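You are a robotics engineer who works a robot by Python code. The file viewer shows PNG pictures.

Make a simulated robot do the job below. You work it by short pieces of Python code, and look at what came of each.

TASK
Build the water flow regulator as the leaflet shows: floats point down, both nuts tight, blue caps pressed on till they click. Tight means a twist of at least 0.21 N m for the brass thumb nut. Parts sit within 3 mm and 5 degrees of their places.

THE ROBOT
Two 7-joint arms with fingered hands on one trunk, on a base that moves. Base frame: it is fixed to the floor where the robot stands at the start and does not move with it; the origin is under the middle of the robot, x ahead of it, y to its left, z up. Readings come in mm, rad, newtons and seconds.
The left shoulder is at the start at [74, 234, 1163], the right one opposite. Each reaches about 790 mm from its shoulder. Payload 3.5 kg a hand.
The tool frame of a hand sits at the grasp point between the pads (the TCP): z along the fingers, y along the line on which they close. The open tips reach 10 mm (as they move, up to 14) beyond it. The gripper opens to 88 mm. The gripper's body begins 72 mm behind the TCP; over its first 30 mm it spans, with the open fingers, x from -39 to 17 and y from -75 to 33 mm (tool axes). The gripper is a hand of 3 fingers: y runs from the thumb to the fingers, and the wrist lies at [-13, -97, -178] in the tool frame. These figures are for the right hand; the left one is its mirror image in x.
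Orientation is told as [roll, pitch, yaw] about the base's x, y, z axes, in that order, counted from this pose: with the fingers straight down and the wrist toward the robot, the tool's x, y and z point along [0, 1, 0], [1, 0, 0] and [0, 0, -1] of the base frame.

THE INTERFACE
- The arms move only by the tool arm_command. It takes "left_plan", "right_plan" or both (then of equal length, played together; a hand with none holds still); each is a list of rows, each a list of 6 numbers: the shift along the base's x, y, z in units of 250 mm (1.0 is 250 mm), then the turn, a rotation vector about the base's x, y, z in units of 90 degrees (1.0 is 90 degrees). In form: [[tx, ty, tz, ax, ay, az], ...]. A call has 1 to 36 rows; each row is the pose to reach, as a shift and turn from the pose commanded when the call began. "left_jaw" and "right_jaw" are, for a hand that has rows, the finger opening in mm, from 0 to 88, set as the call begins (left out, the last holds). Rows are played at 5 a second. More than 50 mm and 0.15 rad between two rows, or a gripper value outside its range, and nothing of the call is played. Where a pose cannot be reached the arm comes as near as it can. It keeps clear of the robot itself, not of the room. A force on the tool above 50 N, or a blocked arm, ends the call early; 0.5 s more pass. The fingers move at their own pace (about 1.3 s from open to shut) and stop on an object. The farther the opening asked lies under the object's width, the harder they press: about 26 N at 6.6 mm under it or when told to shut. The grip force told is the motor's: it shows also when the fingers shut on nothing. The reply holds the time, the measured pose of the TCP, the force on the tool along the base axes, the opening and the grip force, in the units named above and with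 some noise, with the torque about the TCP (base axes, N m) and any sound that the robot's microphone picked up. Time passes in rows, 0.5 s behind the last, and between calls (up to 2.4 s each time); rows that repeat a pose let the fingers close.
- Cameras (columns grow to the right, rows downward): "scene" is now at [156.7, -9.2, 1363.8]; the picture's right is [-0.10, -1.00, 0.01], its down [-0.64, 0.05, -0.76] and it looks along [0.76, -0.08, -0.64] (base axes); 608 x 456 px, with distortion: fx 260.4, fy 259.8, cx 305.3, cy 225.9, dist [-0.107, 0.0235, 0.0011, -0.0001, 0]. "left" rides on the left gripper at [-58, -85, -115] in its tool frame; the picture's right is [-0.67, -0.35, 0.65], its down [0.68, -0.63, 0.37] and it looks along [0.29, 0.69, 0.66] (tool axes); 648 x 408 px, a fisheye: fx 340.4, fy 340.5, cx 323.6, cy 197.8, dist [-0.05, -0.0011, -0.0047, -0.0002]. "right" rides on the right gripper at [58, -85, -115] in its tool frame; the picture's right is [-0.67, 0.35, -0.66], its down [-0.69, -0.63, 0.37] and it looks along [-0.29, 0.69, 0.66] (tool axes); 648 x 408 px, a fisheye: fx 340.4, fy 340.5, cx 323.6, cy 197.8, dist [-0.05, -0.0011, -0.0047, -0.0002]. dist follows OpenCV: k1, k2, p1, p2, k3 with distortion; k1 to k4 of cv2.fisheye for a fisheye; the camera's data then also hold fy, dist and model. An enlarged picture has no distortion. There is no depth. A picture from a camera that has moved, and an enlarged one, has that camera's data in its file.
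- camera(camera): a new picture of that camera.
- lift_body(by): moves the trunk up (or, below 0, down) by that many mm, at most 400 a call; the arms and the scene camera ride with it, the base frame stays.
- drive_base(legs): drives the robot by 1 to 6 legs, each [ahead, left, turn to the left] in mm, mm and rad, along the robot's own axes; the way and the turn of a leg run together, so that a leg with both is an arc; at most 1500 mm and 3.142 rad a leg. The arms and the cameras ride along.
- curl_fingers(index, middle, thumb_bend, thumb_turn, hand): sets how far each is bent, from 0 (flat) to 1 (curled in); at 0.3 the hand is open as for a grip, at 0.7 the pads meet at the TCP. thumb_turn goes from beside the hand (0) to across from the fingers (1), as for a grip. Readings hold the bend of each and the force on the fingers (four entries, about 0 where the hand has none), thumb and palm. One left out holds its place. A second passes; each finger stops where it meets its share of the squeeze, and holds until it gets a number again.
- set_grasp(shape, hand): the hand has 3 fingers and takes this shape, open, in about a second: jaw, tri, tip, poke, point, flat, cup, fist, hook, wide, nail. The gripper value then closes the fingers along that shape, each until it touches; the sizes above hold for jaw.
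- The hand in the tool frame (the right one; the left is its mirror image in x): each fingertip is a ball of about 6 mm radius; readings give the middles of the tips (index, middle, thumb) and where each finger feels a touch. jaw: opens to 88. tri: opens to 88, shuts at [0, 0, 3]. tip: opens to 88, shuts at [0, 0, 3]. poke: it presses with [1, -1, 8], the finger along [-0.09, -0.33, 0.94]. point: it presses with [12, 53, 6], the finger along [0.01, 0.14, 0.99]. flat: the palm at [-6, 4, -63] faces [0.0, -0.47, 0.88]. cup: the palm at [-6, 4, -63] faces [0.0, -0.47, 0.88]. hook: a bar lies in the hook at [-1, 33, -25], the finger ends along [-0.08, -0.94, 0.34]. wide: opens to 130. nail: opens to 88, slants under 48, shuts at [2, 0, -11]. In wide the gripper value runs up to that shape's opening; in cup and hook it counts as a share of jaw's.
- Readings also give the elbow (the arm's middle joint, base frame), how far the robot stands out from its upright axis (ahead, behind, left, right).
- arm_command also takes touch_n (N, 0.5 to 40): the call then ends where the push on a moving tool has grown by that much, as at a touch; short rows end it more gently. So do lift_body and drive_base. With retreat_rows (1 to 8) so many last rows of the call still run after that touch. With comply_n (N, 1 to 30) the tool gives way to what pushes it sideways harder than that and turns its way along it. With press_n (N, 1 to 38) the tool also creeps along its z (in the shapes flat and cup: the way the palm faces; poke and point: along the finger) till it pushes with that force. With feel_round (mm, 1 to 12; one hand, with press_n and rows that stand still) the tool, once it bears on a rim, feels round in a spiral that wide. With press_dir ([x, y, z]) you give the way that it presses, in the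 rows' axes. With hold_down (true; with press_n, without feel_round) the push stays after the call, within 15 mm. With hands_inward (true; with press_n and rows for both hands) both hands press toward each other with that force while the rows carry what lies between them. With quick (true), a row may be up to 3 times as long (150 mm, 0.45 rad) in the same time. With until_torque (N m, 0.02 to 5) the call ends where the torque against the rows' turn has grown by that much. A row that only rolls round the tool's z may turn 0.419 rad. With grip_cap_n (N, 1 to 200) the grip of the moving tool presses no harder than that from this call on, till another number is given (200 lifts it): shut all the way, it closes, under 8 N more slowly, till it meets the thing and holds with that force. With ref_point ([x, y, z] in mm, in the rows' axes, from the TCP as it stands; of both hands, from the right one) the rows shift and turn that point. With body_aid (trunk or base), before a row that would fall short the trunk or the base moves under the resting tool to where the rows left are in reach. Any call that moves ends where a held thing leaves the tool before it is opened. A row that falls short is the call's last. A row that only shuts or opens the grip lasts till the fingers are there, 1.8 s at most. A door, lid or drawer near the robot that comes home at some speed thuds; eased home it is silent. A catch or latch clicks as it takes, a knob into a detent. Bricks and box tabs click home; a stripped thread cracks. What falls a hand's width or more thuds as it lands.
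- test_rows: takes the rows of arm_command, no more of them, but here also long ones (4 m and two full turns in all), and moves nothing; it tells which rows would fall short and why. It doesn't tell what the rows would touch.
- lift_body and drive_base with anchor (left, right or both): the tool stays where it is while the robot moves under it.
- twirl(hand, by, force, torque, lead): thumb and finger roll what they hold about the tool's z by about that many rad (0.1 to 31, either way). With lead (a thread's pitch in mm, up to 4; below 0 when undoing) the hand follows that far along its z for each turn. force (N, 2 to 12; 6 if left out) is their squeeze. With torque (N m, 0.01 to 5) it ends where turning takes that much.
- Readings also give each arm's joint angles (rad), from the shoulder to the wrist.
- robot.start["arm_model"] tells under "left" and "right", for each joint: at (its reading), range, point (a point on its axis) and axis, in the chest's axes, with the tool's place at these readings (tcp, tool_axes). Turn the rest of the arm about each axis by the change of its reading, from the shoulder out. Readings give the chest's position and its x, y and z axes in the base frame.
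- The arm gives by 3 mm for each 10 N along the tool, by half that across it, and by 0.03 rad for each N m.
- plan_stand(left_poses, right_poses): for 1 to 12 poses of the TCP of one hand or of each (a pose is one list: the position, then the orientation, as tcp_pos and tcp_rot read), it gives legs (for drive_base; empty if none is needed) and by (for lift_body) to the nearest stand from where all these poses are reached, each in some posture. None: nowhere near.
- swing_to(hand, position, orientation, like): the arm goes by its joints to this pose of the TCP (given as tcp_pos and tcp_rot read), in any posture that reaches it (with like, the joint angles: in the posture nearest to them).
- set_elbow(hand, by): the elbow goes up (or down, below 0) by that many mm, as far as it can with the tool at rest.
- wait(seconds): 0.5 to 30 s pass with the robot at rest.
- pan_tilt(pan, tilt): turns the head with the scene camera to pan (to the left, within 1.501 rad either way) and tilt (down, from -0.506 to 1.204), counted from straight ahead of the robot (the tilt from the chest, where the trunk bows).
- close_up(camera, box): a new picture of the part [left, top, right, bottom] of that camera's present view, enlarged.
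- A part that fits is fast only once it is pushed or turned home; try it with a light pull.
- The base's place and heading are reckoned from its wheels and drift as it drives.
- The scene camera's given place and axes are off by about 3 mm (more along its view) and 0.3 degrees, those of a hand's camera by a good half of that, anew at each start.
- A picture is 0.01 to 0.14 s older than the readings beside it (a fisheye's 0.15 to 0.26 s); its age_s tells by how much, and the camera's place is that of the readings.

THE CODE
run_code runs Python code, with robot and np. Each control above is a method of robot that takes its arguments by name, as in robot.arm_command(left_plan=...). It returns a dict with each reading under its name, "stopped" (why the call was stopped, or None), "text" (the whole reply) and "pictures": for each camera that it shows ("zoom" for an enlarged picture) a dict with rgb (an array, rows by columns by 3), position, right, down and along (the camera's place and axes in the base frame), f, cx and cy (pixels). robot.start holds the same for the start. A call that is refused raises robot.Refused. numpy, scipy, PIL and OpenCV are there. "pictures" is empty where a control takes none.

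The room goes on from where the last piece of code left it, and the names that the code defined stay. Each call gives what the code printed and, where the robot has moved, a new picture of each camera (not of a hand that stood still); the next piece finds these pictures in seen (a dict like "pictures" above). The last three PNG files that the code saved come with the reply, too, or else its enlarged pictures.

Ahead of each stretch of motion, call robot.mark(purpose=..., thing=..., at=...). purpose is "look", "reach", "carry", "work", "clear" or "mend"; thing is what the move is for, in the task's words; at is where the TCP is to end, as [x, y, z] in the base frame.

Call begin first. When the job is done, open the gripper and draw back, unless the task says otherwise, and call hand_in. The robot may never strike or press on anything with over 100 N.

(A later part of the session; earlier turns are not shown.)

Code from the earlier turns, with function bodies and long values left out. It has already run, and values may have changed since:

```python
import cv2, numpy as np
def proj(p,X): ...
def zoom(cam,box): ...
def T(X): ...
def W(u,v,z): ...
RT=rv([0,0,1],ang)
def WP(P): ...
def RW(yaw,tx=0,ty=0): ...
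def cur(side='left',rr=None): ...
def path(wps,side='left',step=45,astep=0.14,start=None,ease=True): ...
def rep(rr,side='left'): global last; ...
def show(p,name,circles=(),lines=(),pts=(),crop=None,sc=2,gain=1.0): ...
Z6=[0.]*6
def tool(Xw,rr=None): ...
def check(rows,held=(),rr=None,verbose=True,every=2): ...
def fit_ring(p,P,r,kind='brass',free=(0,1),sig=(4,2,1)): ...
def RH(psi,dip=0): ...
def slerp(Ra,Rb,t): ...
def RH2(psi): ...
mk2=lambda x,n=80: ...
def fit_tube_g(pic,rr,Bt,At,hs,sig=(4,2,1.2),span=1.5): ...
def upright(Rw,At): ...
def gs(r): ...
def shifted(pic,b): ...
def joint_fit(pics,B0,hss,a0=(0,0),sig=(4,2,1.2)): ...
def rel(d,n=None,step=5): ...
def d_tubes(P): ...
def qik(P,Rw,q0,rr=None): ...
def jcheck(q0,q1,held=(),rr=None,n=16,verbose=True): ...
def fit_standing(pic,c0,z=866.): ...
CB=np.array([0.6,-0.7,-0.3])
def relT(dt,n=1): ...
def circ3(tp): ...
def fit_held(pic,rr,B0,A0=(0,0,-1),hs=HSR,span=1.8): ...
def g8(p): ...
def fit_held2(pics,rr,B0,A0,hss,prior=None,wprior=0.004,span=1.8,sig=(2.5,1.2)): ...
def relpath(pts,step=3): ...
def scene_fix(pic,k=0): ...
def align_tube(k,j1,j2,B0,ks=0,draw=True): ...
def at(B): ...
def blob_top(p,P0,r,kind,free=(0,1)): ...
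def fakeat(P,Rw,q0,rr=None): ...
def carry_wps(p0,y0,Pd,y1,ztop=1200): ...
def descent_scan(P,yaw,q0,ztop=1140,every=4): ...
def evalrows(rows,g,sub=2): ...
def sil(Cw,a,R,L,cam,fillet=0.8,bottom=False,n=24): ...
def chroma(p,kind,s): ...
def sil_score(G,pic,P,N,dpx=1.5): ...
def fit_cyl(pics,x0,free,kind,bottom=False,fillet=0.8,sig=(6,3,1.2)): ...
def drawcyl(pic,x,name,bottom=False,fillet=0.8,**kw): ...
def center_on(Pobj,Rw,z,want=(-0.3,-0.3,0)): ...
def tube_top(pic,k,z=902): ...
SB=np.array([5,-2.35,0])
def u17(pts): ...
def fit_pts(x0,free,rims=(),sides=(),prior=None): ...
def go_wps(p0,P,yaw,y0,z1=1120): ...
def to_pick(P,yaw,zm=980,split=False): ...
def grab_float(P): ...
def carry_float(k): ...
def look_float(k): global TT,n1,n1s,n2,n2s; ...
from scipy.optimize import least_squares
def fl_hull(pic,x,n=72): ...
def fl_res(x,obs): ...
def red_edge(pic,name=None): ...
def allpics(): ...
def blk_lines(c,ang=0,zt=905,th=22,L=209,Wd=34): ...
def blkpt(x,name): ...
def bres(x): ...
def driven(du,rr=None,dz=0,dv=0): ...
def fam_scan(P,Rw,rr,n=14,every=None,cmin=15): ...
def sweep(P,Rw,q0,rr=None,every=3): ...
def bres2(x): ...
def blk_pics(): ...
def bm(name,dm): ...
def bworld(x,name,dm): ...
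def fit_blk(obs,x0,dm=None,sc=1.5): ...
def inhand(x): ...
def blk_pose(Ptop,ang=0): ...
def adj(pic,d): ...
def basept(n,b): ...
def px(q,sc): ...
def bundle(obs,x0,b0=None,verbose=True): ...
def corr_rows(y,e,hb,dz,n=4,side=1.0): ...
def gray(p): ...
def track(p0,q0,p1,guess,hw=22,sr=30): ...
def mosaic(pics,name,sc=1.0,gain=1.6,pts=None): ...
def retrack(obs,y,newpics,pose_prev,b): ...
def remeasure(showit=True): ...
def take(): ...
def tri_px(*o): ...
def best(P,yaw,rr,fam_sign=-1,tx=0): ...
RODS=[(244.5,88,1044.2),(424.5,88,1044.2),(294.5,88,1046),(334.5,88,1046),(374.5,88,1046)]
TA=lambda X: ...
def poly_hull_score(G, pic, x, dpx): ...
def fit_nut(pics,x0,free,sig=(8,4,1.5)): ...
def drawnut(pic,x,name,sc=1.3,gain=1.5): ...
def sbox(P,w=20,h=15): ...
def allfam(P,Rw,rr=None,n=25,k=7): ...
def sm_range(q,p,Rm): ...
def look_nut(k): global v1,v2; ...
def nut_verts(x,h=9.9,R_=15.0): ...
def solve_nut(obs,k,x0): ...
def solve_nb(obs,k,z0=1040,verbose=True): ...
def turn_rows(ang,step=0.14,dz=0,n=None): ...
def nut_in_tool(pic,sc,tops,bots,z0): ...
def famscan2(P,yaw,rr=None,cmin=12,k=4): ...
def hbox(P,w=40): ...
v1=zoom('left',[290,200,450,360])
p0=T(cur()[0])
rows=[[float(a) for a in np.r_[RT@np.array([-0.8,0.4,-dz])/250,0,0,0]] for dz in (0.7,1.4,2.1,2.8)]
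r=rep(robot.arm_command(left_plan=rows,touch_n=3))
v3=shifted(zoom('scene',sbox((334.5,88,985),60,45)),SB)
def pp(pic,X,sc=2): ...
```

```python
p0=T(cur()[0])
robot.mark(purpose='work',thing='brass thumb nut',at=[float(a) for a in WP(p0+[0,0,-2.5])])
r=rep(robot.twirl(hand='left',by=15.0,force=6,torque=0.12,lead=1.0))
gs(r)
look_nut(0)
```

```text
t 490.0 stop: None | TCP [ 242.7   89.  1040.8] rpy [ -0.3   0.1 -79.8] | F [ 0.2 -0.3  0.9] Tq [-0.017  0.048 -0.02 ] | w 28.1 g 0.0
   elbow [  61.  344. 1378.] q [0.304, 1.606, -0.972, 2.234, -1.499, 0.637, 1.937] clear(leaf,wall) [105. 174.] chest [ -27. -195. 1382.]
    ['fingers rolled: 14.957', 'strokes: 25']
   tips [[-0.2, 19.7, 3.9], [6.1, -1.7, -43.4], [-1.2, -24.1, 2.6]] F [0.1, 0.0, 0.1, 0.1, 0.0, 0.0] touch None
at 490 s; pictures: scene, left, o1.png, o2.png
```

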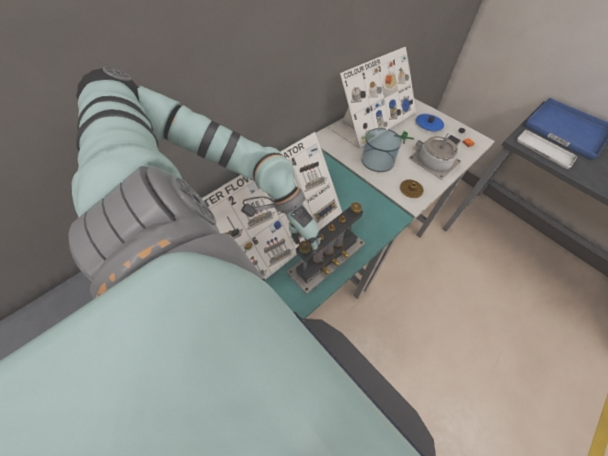

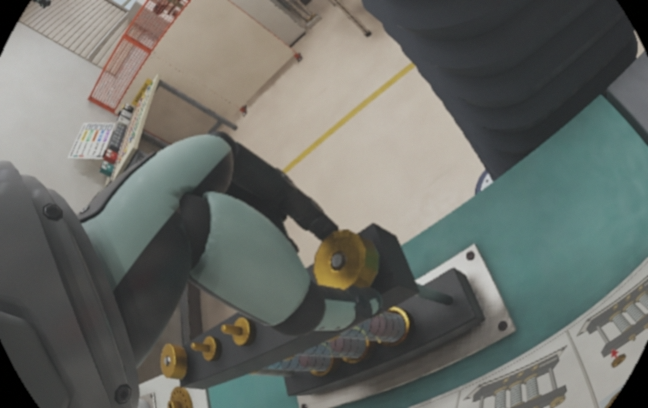

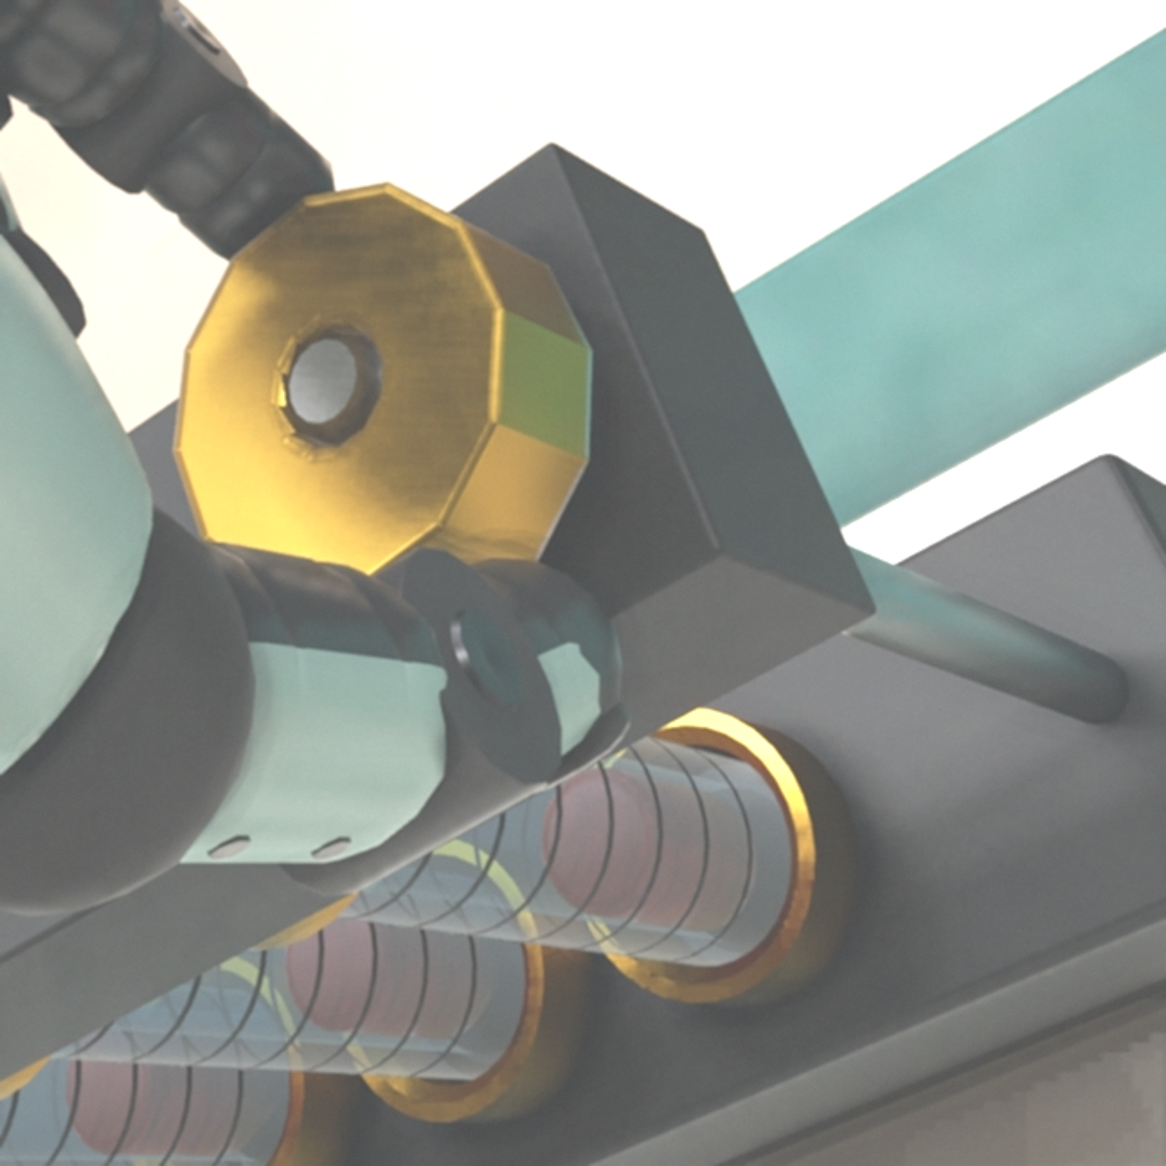

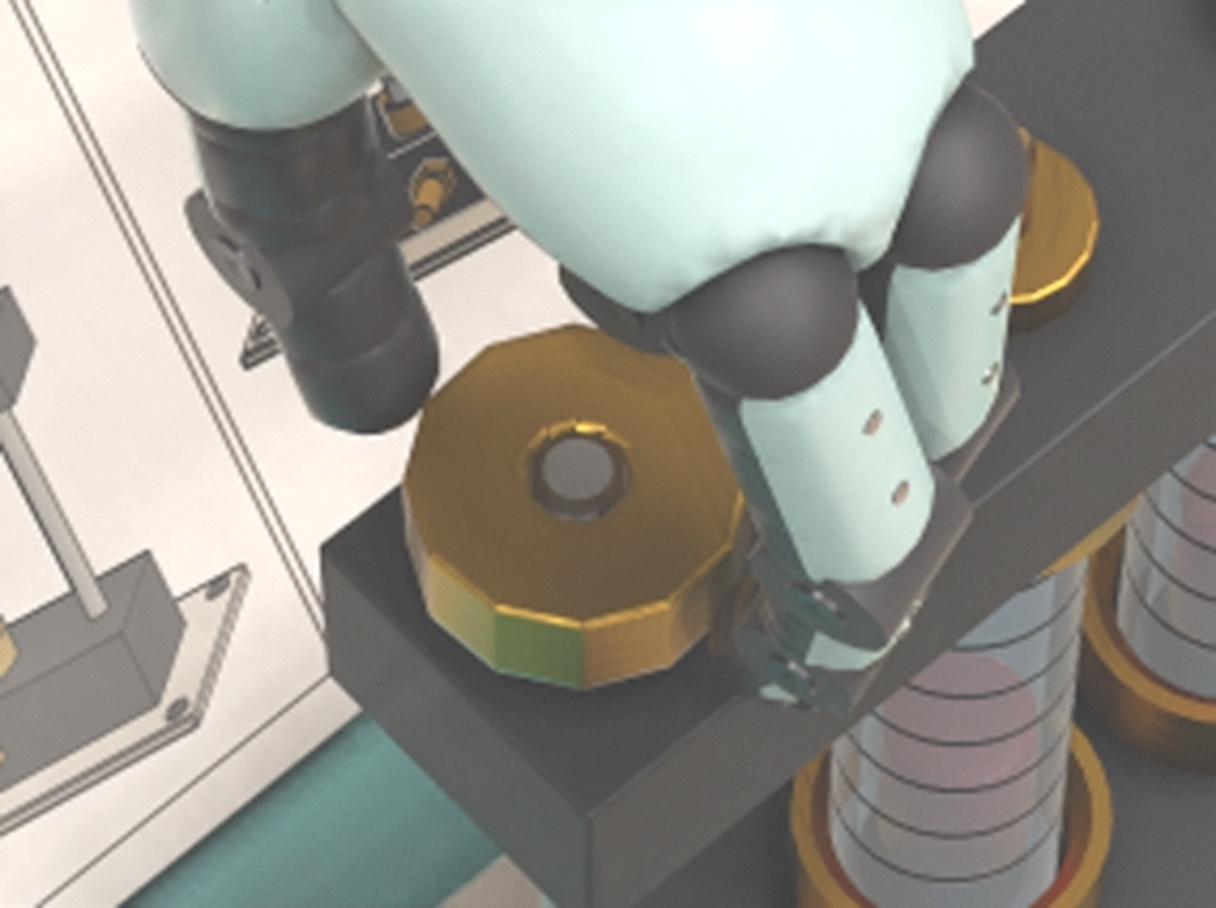

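```python
p0=T(cur()[0])
robot.mark(purpose='work',thing='brass thumb nut',at=[float(a) for a in WP(p0+[0,0,-1.5])])
r=rep(robot.twirl(hand='left',by=7.2,force=6,torque=0.12,lead=1.5))
gs(r)
look_nut(0)
v3=shifted(zoom('scene',sbox((424.5,88,1040),18,14)),SB);show(v3,'o3',sc=2,gain=1.3)
```

```text
t 530.1 stop: the twist at the wrist rose to the torque asked for | TCP [ 242.8   89.8 1043.5] rpy [ -0.6  -0.1 -79.1] | F [ 0.5 -0.5 -0.8] Tq [-0.019  0.012  0.   ] | w 45.1 g 0.0
   elbow [  58.  341. 1384.] q [0.298, 1.613, -0.963, 2.236, -1.482, 0.634, 1.937] clear(leaf,wall) [105. 173.] chest [ -26.9 -194.9 1382. ]
    ['fingers rolled: 7.034', 'strokes: 13', 'stopped: the twist at the wrist rose to the torque asked for']
   tips [[-0.2, 27.9, 2.2], [7.4, -3.0, -40.5], [0.4, -29.3, 3.3]] F [0.0, 0.0, 0.0, 0.0, 0.0, 0.0] touch None
at 530 s; pictures: scene, left, o1.png, o2.png, o3.png
```

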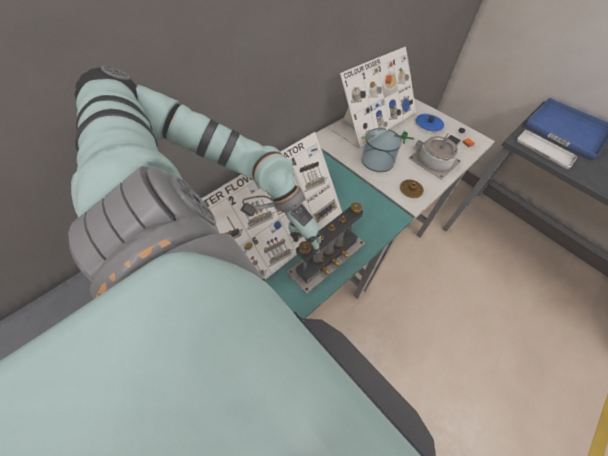

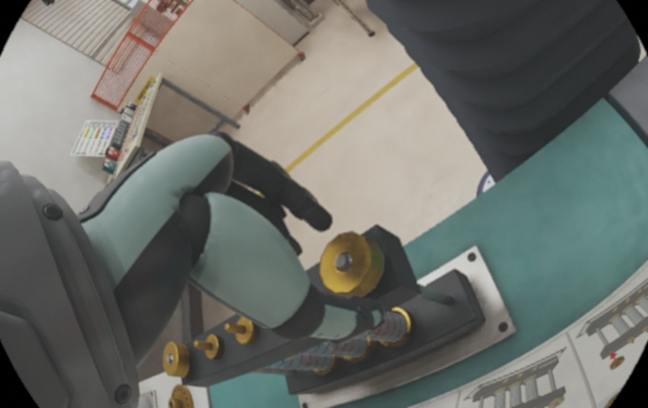

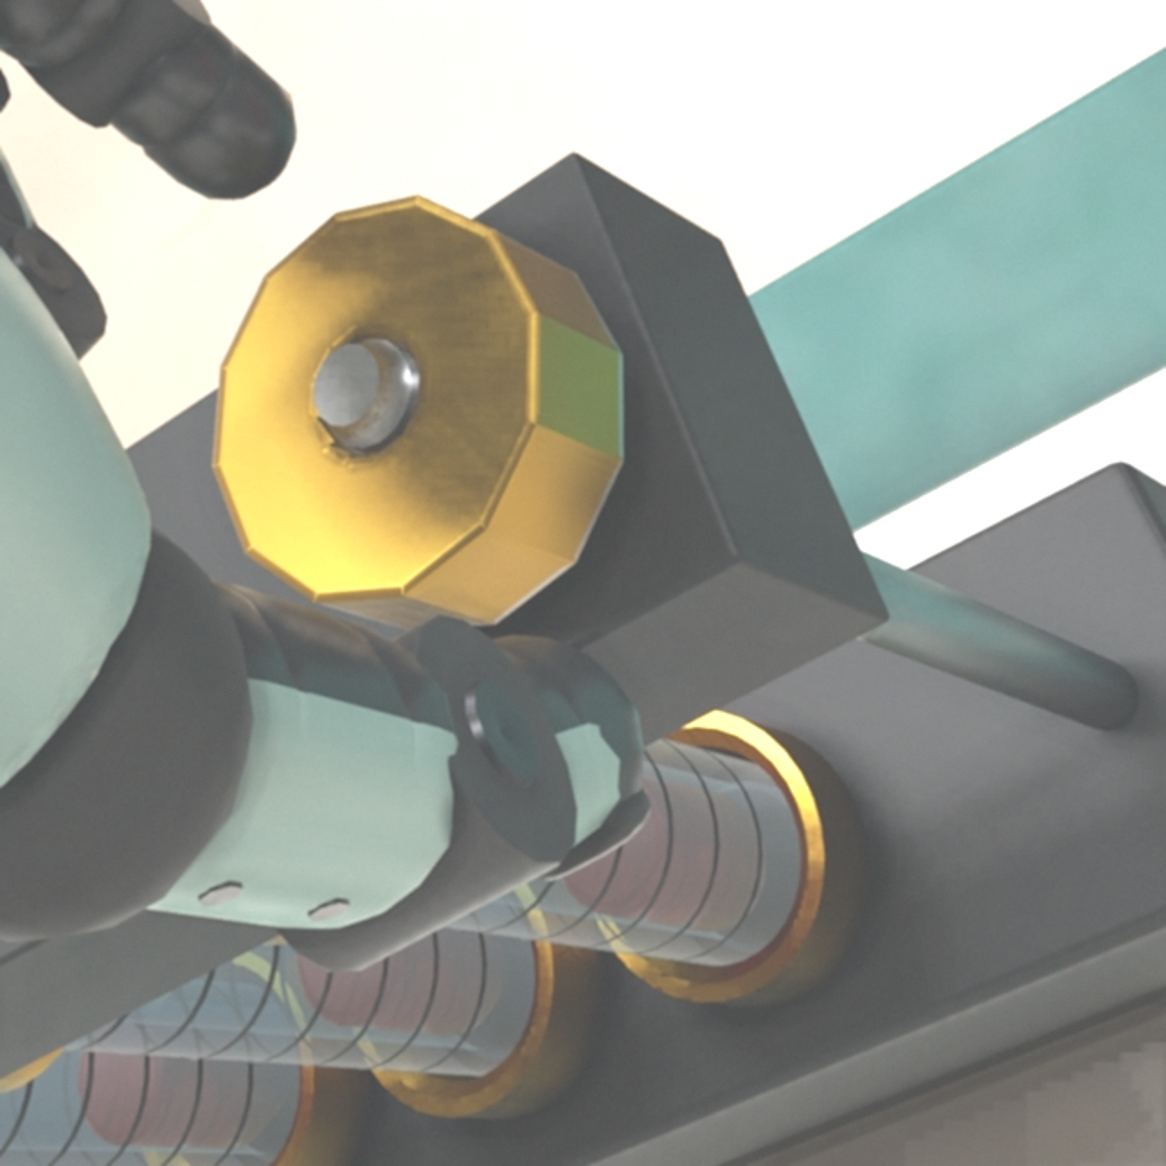

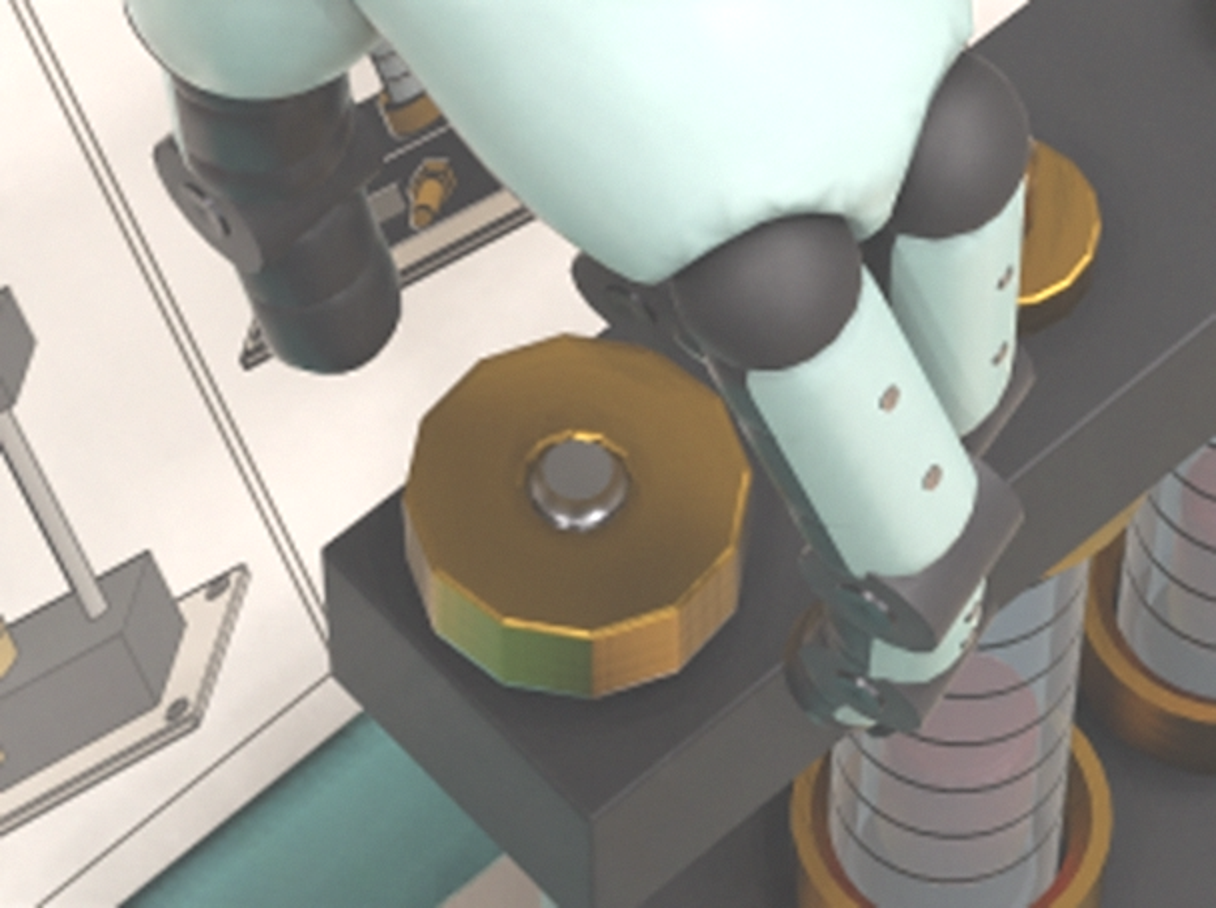

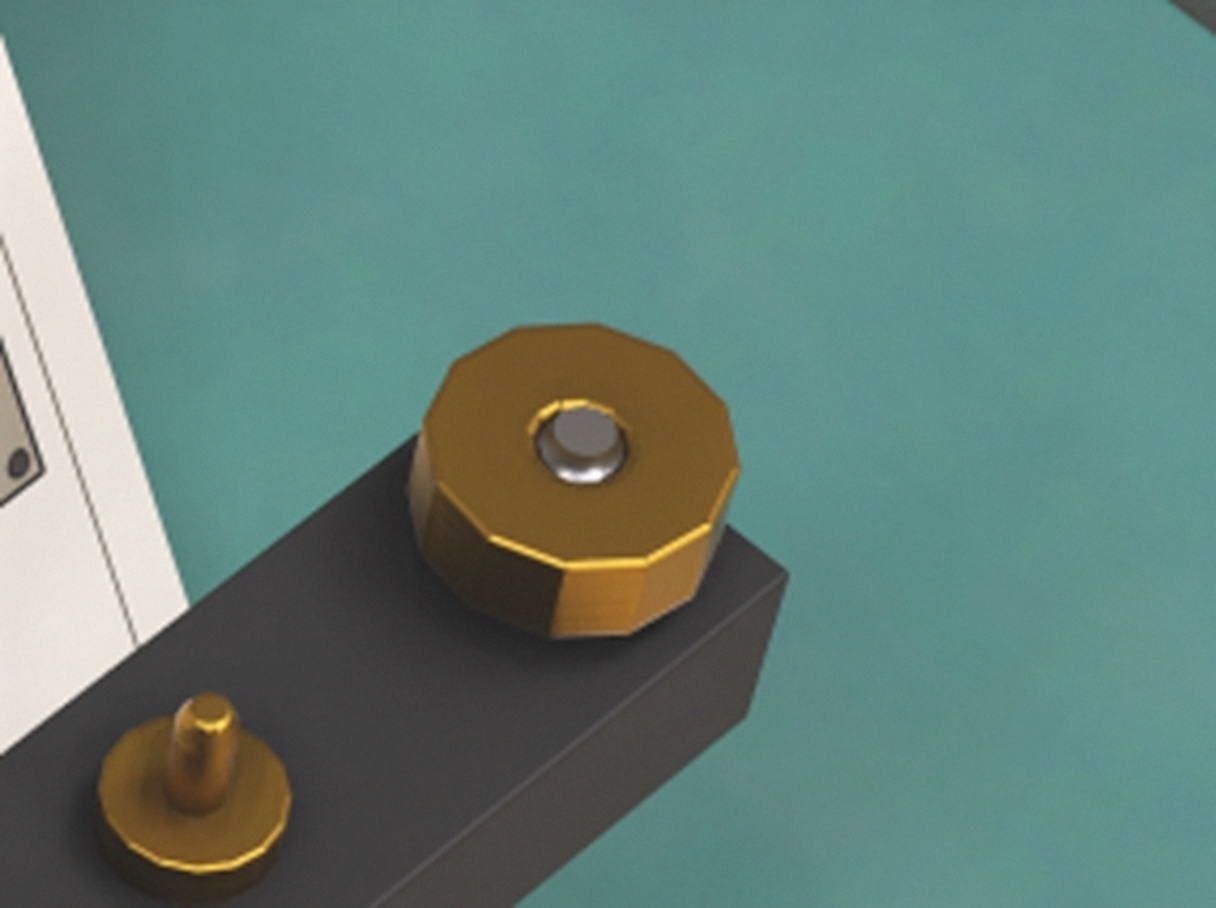

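```python
p0=T(cur()[0]);Rw=RW(-80,0,0)
wps=[((243,89.5,1062),None),((275,89.3,1072),Rw),((390,89,1072),Rw),((422.5,89,1060),Rw),((422.8,89,1039.5),Rw)]
rows=path(wps,step=28)
print(len(rows))
check(rows,every=2)
for x in rows: print((p0+RT.T@np.array(x[:3])*250).round(1))
```

```text
10
0 [ 239.   89. 1057.] elb [  53.  346. 1391.] [ 0.31  1.65 -0.94  2.26 -1.46  0.64  1.94] leaf,wall,rod,held [113. 173.  40. -13.] lim 0.25
2 [ 281.   89. 1073.] elb [  72.  343. 1380.] [ 0.42  1.58 -0.92  2.17 -1.45  0.78  1.91] leaf,wall,rod,held [125. 176.  53.   4.] lim 0.34
4 [ 331.   89. 1073.] elb [ 102.  334. 1355.] [ 0.53  1.45 -0.93  2.   -1.47  0.92  1.86] leaf,wall,rod,held [126. 185.  53.   0.] lim 0.51
6 [ 381.   89. 1073.] elb [ 136.  320. 1336.] [ 0.65  1.33 -0.95  1.82 -1.49  1.04  1.79] leaf,wall,rod,held [126. 199.  54.   1.] lim 0.7
8 [ 419.   89. 1053.] elb [ 164.  301. 1314.] [ 0.71  1.2  -0.99  1.62 -1.5   1.09  1.7 ] leaf,wall,rod,held [112. 218.  37. -16.] lim 0.9
9 [ 419.   89. 1040.] elb [ 165.  298. 1307.] [ 0.7   1.18 -1.    1.59 -1.5   1.08  1.68] leaf,wall,rod,held [104. 221.  26. -19.] lim 0.92
rows 10 worst leaf,wall,rod/held,limit [103.56 173.27 -18.7    0.25]
[ 242.8   89.6 1056. ]
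[ 259.4   89.4 1070.1]
[ 284.2   89.3 1072. ]
[ 309.2   89.2 1072. ]
[ 334.2   89.1 1072. ]
[ 359.2   89.  1072. ]
[ 384.1   89.  1072. ]
[ 408.8   89.  1068.8]
[ 422.7   89.  1052. ]
[ 422.8   89.  1039.5]
at 530 s; pictures: none, as the robot has not moved
```

```python
robot.mark(purpose='reach',thing='brass thumb nut',at=[float(a) for a in WP((422.8,89,1039.5))])
r=rep(robot.arm_command(left_plan=rows))
gs(r)
look_nut(1)
```

```text
t 533.4 stop: None | TCP [ 423.7   89.2 1037.9] rpy [  0.3  -0.1 -80. ] | F [-0.8  1.5 -0.2] Tq [-0.019 -0.046 -0.01 ] | w 45.1 g 0.1
   elbow [ 166.  294. 1305.] q [0.695, 1.178, -0.99, 1.59, -1.508, 1.08, 1.682] clear(leaf,wall) [102. 221.] chest [ -25.2 -194.4 1381.9]
    ["left joints allow a turn about the tool's z of: [4.363, -0.698]"]
   tips [[-0.2, 27.9, 2.2], [7.4, -3.0, -40.5], [0.4, -29.3, 3.3]] F [0.0, 0.1, 0.0, 0.0, 0.0, 0.1] touch None
at 533 s; pictures: scene, left, o1.png, o2.png
```

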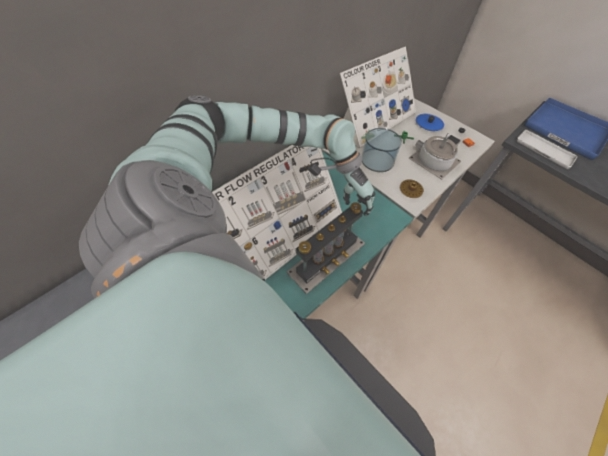

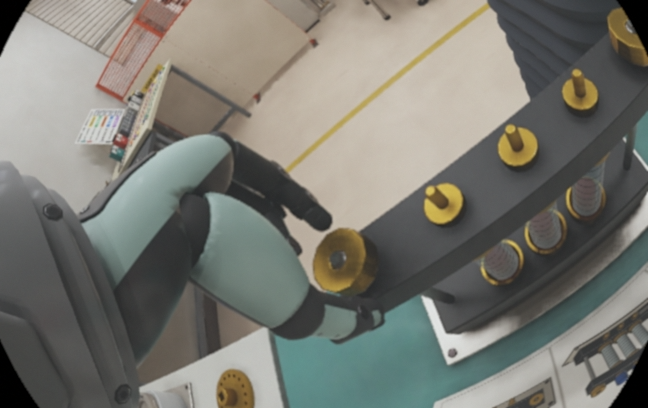

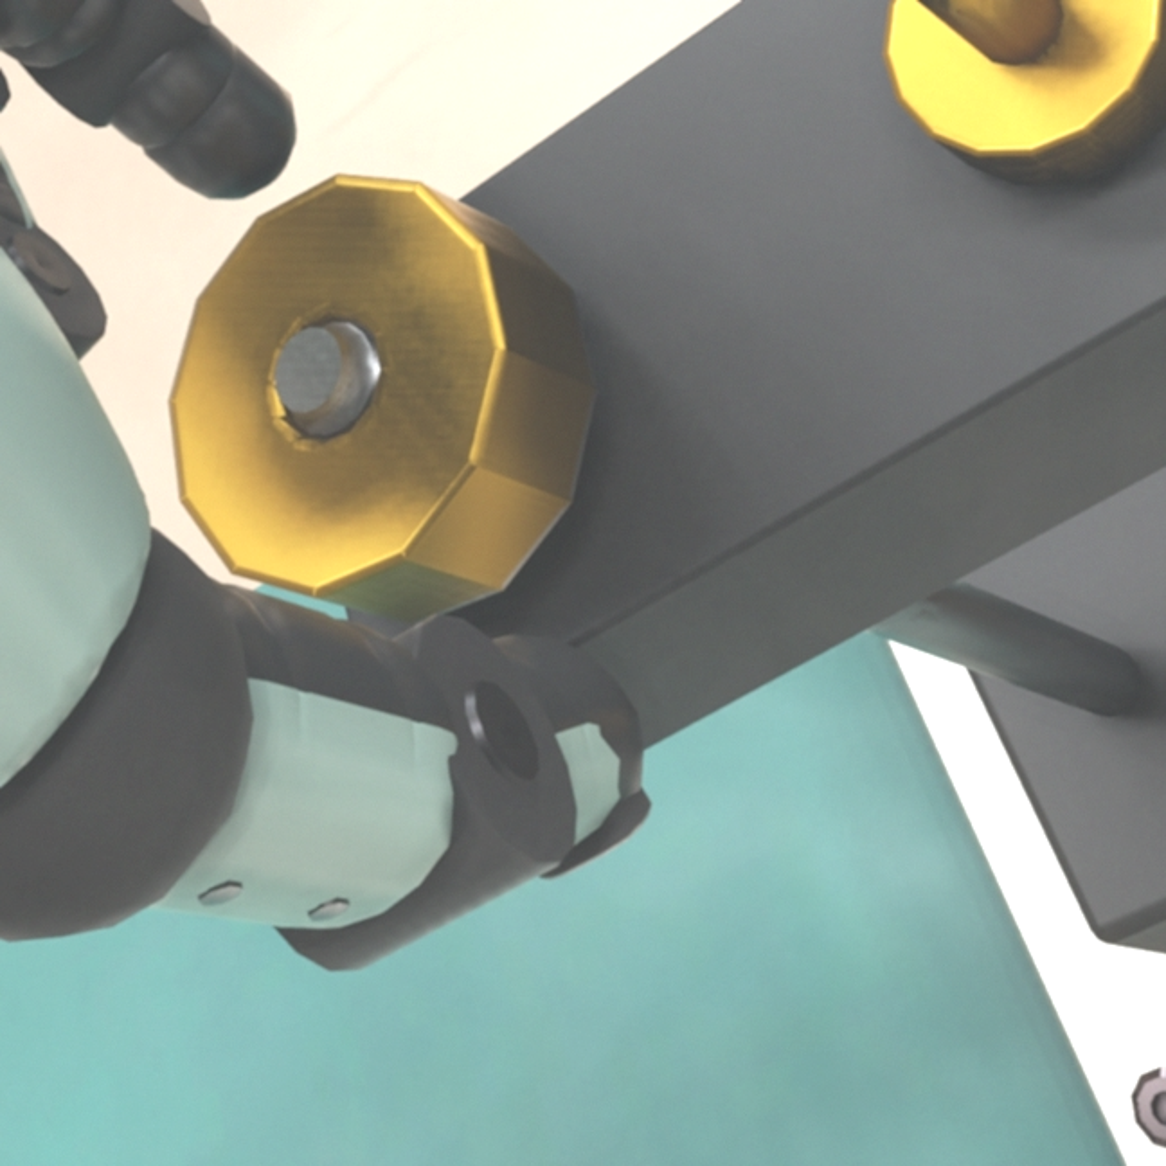

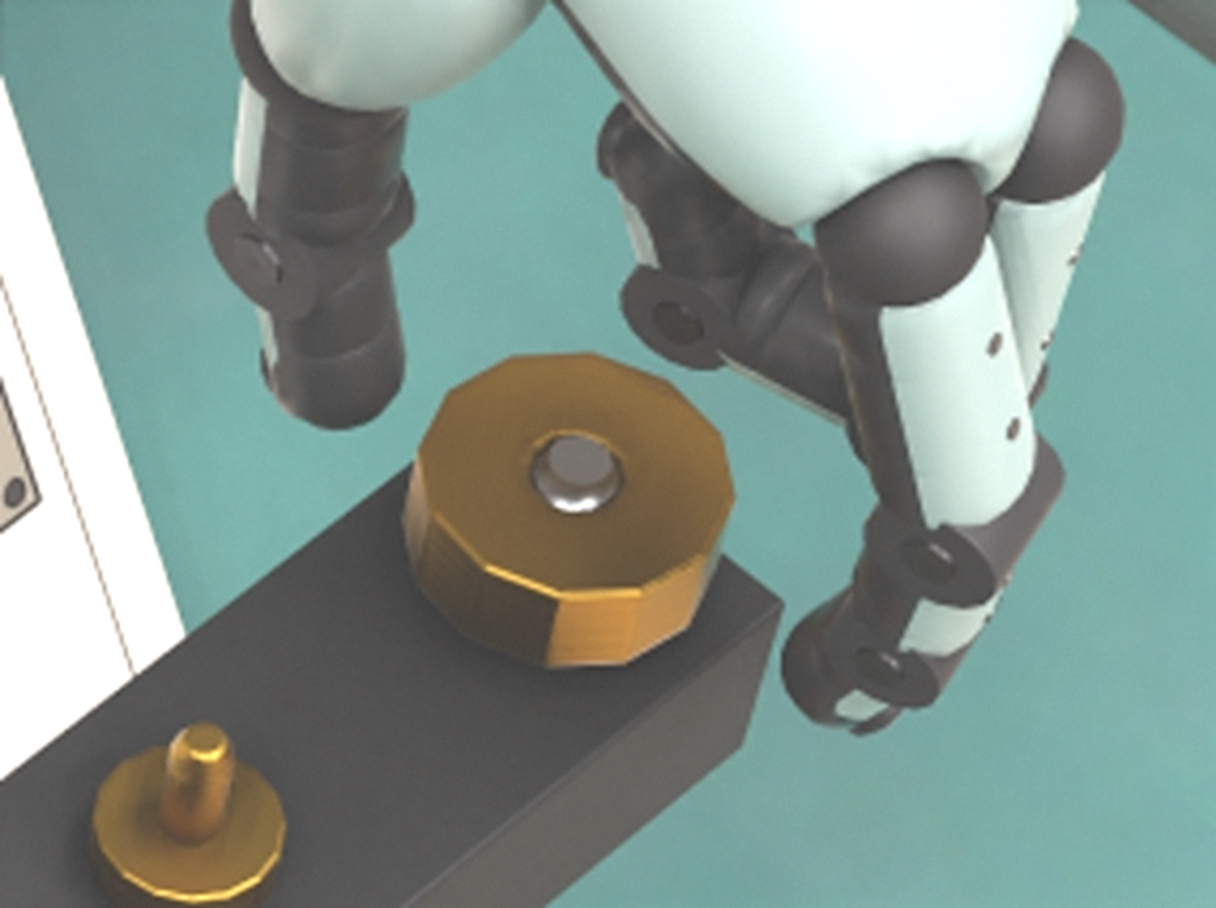

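```python
def nut_tool(pic,tops,sc=1.8):
    def f(y):
        top,bot,ax=nut_verts(np.r_[y,0,0]);Q=proj(pic,top);out=[]
        for a in tops: d=Q-px(a,sc);out+=list(d[np.argmin((d**2).sum(1))])
        return np.array(out)
    p=T(cur()[0])
    o=min((least_squares(f,np.r_[p+[0,0,3],np.radians(a)],x_scale='jac') for a in range(0,30,5)),key=lambda o:o.cost)
    print('nut top bench',o.x[:3].round(2),'ang',np.degrees(o.x[3]).round(1),'in tool',tool(WP(o.x[:3])).round(2),'rms px',o.fun.std().round(2));return o.x
xr=nut_tool(v1,[(338,176),(418,185),(482,248),(502,351),(473,465),(403,555),(315,594),(233,571),(184,498),(172,402),(198,300),(257,217)])
print('held left nut for comparison');nut_tool(v1,[(341,175),(415,202),(464,278),(471,388),(426,503),(259,204),(195,272),(155,372),(153,470)])
```

```text
nut top bench [ 423.62   87.57 1040.9 ] ang 6.9 in tool [-0.34  1.58 -2.99] rms px 0.66
held left nut for comparison
nut top bench [ 425.41   86.82 1041.28] ang -2.7 in tool [ 1.3   2.63 -3.37] rms px 0.74
at 533 s; pictures: none, as the robot has not moved
```

```python
print(CB)
p0=T(cur()[0])
robot.mark(purpose='reach',thing='brass thumb nut',at=[float(a) for a in cur()[0]+cur()[1]@np.array([-1.5,-1.8,-1.8])])
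r=rep(robot.arm_command(left_plan=relT([-1.5,-1.8,-1.8],n=1),left_jaw=34))
r=rep(robot.arm_command(left_plan=[Z6]*3,left_jaw=0,grip_cap_n=20));gs(r)
look_nut(1)
```

```text
[ 0.6 -0.7 -0.3]
t 534.1 stop: None | TCP [ 422.7   89.9 1038.5] rpy [  0.3  -0.1 -80. ] | F [-1.5  0.7  0.4] Tq [ 0.019 -0.012 -0.02 ] | w 35.1 g 0.1
   elbow [ 165.  297. 1307.] q [0.691, 1.187, -0.986, 1.599, -1.504, 1.08, 1.682] clear(leaf,wall) [102. 219.] chest [ -25.2 -194.4 1381.9]
    ["left joints allow a turn about the tool's z of: [4.363, -0.698]"]
t 535.5 stop: None | TCP [ 421.8   91.1 1037.9] rpy [  0.4  -0.1 -79.9] | F [ 4.   0.3 -0.8] Tq [-0.015 -0.033  0.07 ] | w 24.1 g 19.9
   elbow [ 166.  300. 1308.] q [0.689, 1.189, -0.984, 1.599, -1.504, 1.079, 1.682] clear(leaf,wall) [102. 219.] chest [ -24.3 -195.1 1382.3]
    ["left joints allow a turn about the tool's z of: [4.363, -0.698]"]
   tips [[-3.7, 15.2, 2.9], [7.4, -2.8, -46.2], [1.2, -18.2, 1.4]] F [16.3, 0.0, 0.0, 0.0, 16.8, 0.0] touch [[-3.6, 14.0, 2.9], None, [-1.1, -14.0, 2.7]]
at 536 s; pictures: scene, left, o1.png, o2.png
```

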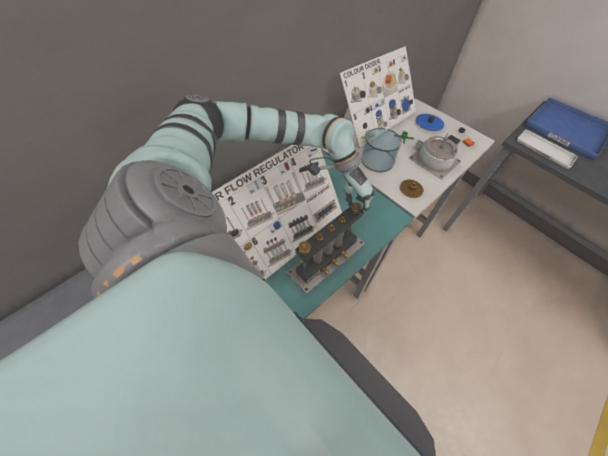

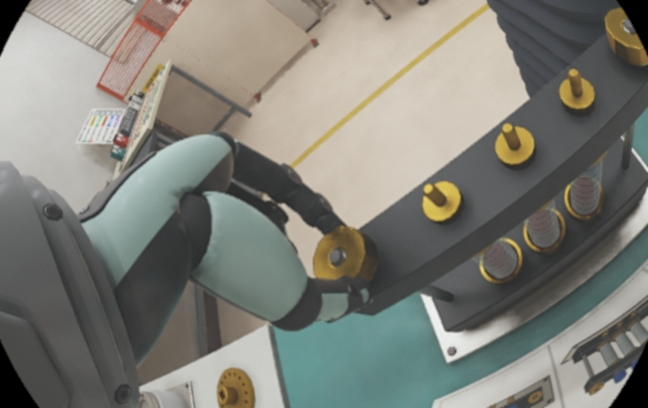

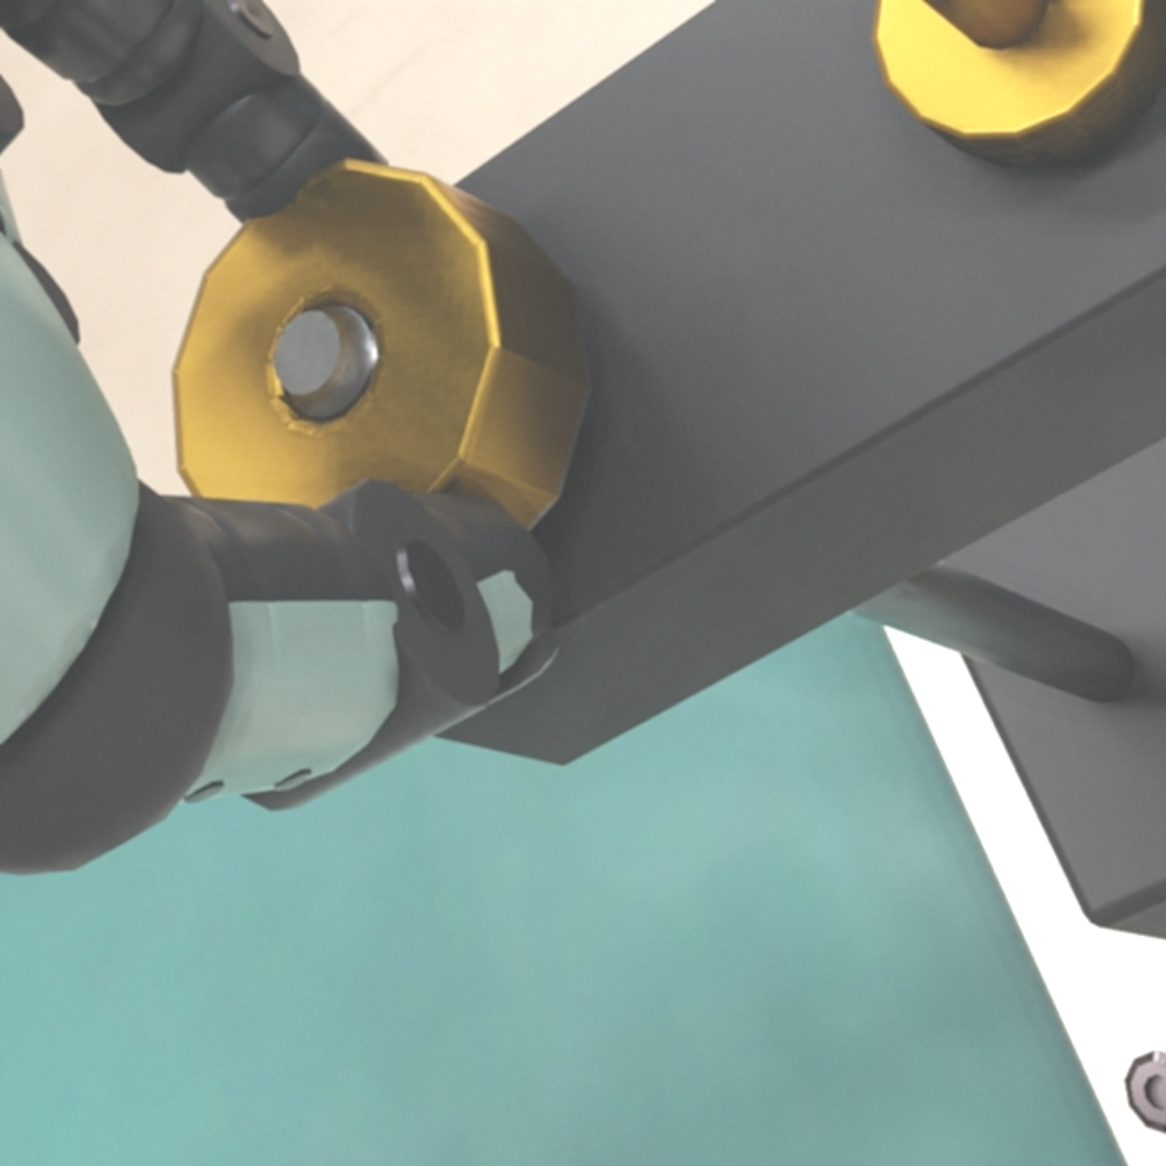

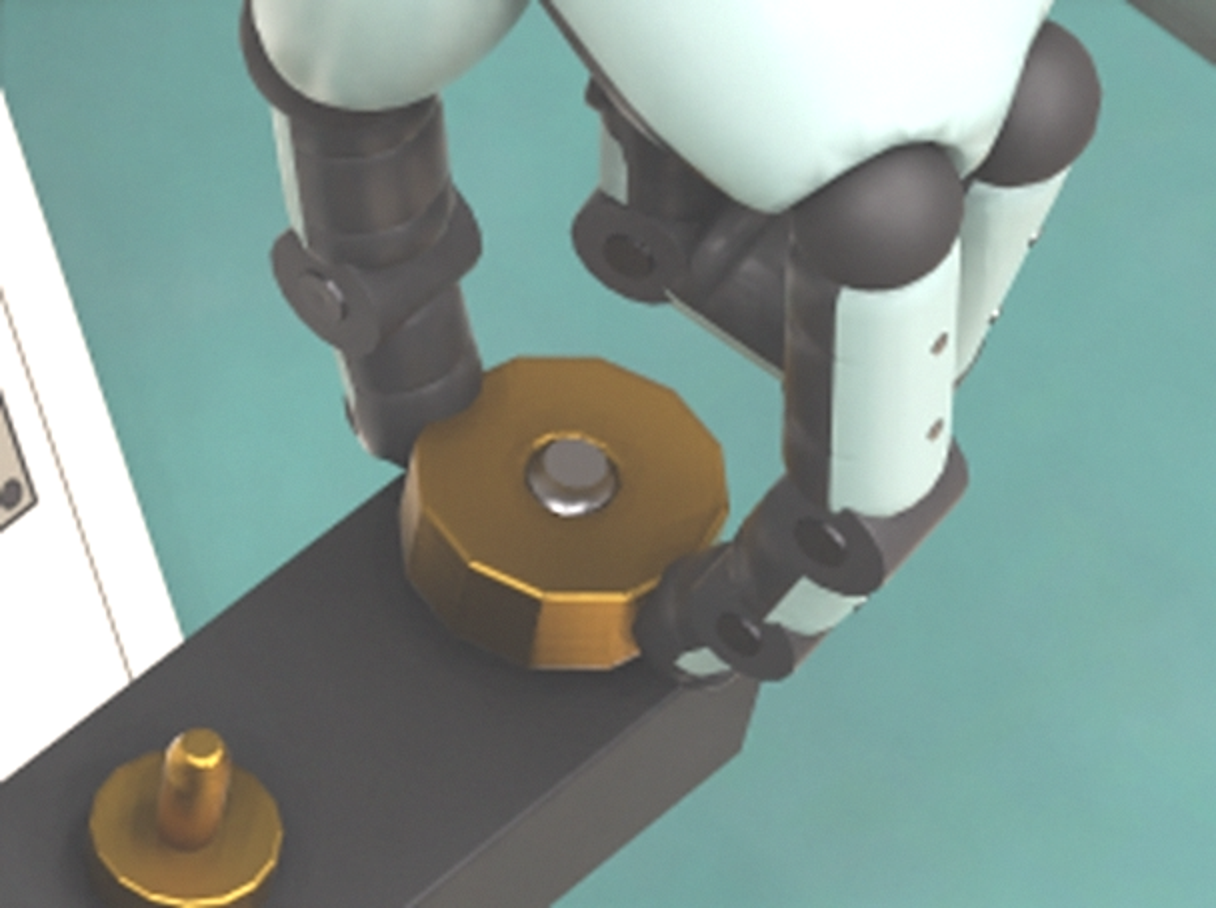

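```python
robot.mark(purpose='work',thing='brass thumb nut',at=[float(a) for a in cur()[0]])
rows=turn_rows(2.4,step=0.08,dz=-0.4)
for i,x in enumerate(rows):
    d=RT@np.array([0.8*min(1,(i+1)/2),0,0])/250
    x[0]+=float(d[0]);x[1]+=float(d[1])
r=rep(robot.arm_command(left_plan=rows,until_torque=0.2));gs(r)
print(r['text'])
look_nut(1)
```

```text
t 544.4 stop: stopped in row 30 (left hand): the torque grew by the amount asked; the commanded pose is now the measured one | TCP [ 421.1   90.3 1038.9] rpy [  0.3  -0.2 143.4] | F [-1.  -0.3  0.5] Tq [-0.002  0.022  0.24 ] | w 23.1 g 20.1
   elbow [ 302.  172. 1378.] q [1.381, 0.787, -1.826, 1.351, -1.998, 1.972, -0.525] clear(leaf,wall) [136. 347.] chest [ -26.2 -196.3 1382.4]
    ["left joints allow a turn about the tool's z of: [1.92, -3.491]", 'stopped in row 30 (left hand): the torque grew by the amount asked; the commanded pose is now the measured one']
   tips [[-2.5, 15.5, 2.9], [7.0, -2.2, -48.8], [-5.6, -17.9, 1.9]] F [20.5, 0.0, 0.1, 0.0, 18.7, 0.0] touch [[-4.2, 13.2, 3.9], None, [-4.7, -14.1, 2.0]]
time: 544.4
left_tcp_pos: [1391.8, -397.5, 1038.9]
left_tcp_rot: [0.006, -0.003, 1.956]
left_ft_force: [-1.0, 0.3, 0.5]
left_ft_torque: [0.01, 0.02, 0.24]
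left_gripper_width: 23.1
left_gripper_force: 20.1
left_shape: tip
left_bend: [0.61, 1.0, 0.6, 0.99]
left_finger forces: [20.5, 0.0, 0.1, 0.0, 18.7, 0.0]
left_fingertips: [[-2.5, 15.5, 2.9], [7.0, -2.2, -48.8], [-5.6, -17.9, 1.9]]
left_touch: [[-4.2, 13.2, 3.9], -, [-4.7, -14.1, 2.0]]
left_joint angles: [1.381, 0.787, -1.826, 1.351, -1.998, 1.972, -0.525]
left_elbow: [1332.4, -265.6, 1377.9]
right_tcp_pos: [1130.0, -828.3, 1383.2]
right_tcp_rot: [-0.002, 0.0, -0.537]
right_ft_force: [0.5, 0.2, 0.8]
right_ft_torque: [0.05, 0.01, 0.02]
right_gripper_width: 87.3
right_gripper_force: 0.1
right_shape: jaw
right_bend: [0.3, 0.3, 0.3, 0.97]
right_finger forces: [0.1, 0.0, 0.1, 0.0, 0.0, 0.0]
right_fingertips: [[5.2, 49.0, 2.6], [-9.4, 50.2, 2.7], [-0.2, -49.2, 1.0]]
right_joint angles: [1.604, 1.433, -1.038, 2.159, -2.229, 1.775, -2.566]
right_elbow: [793.9, -930.4, 1499.7]
left joints allow a turn about the tool's z of: [1.92, -3.491]
trunk travel left (down, up): [-457.0, -3.0]
robot x, y, heading: [884.1, -422.0, -0.537]
stands out: [557.0, 258.0, 442.0, 543.0]
chest position: [860.7, -410.2, 1382.4]
chest axes: [[0.86, -0.5103, -0.0019], [0.5103, 0.86, 0.0004], [0.0014, -0.0013, 1.0]]
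head pan, tilt: [0.85, 0.979]
stopped in row 30 (left hand): the torque grew by the amount asked; the commanded pose is now the measured one
at 544 s; pictures: scene, left, o1.png, o2.png
```

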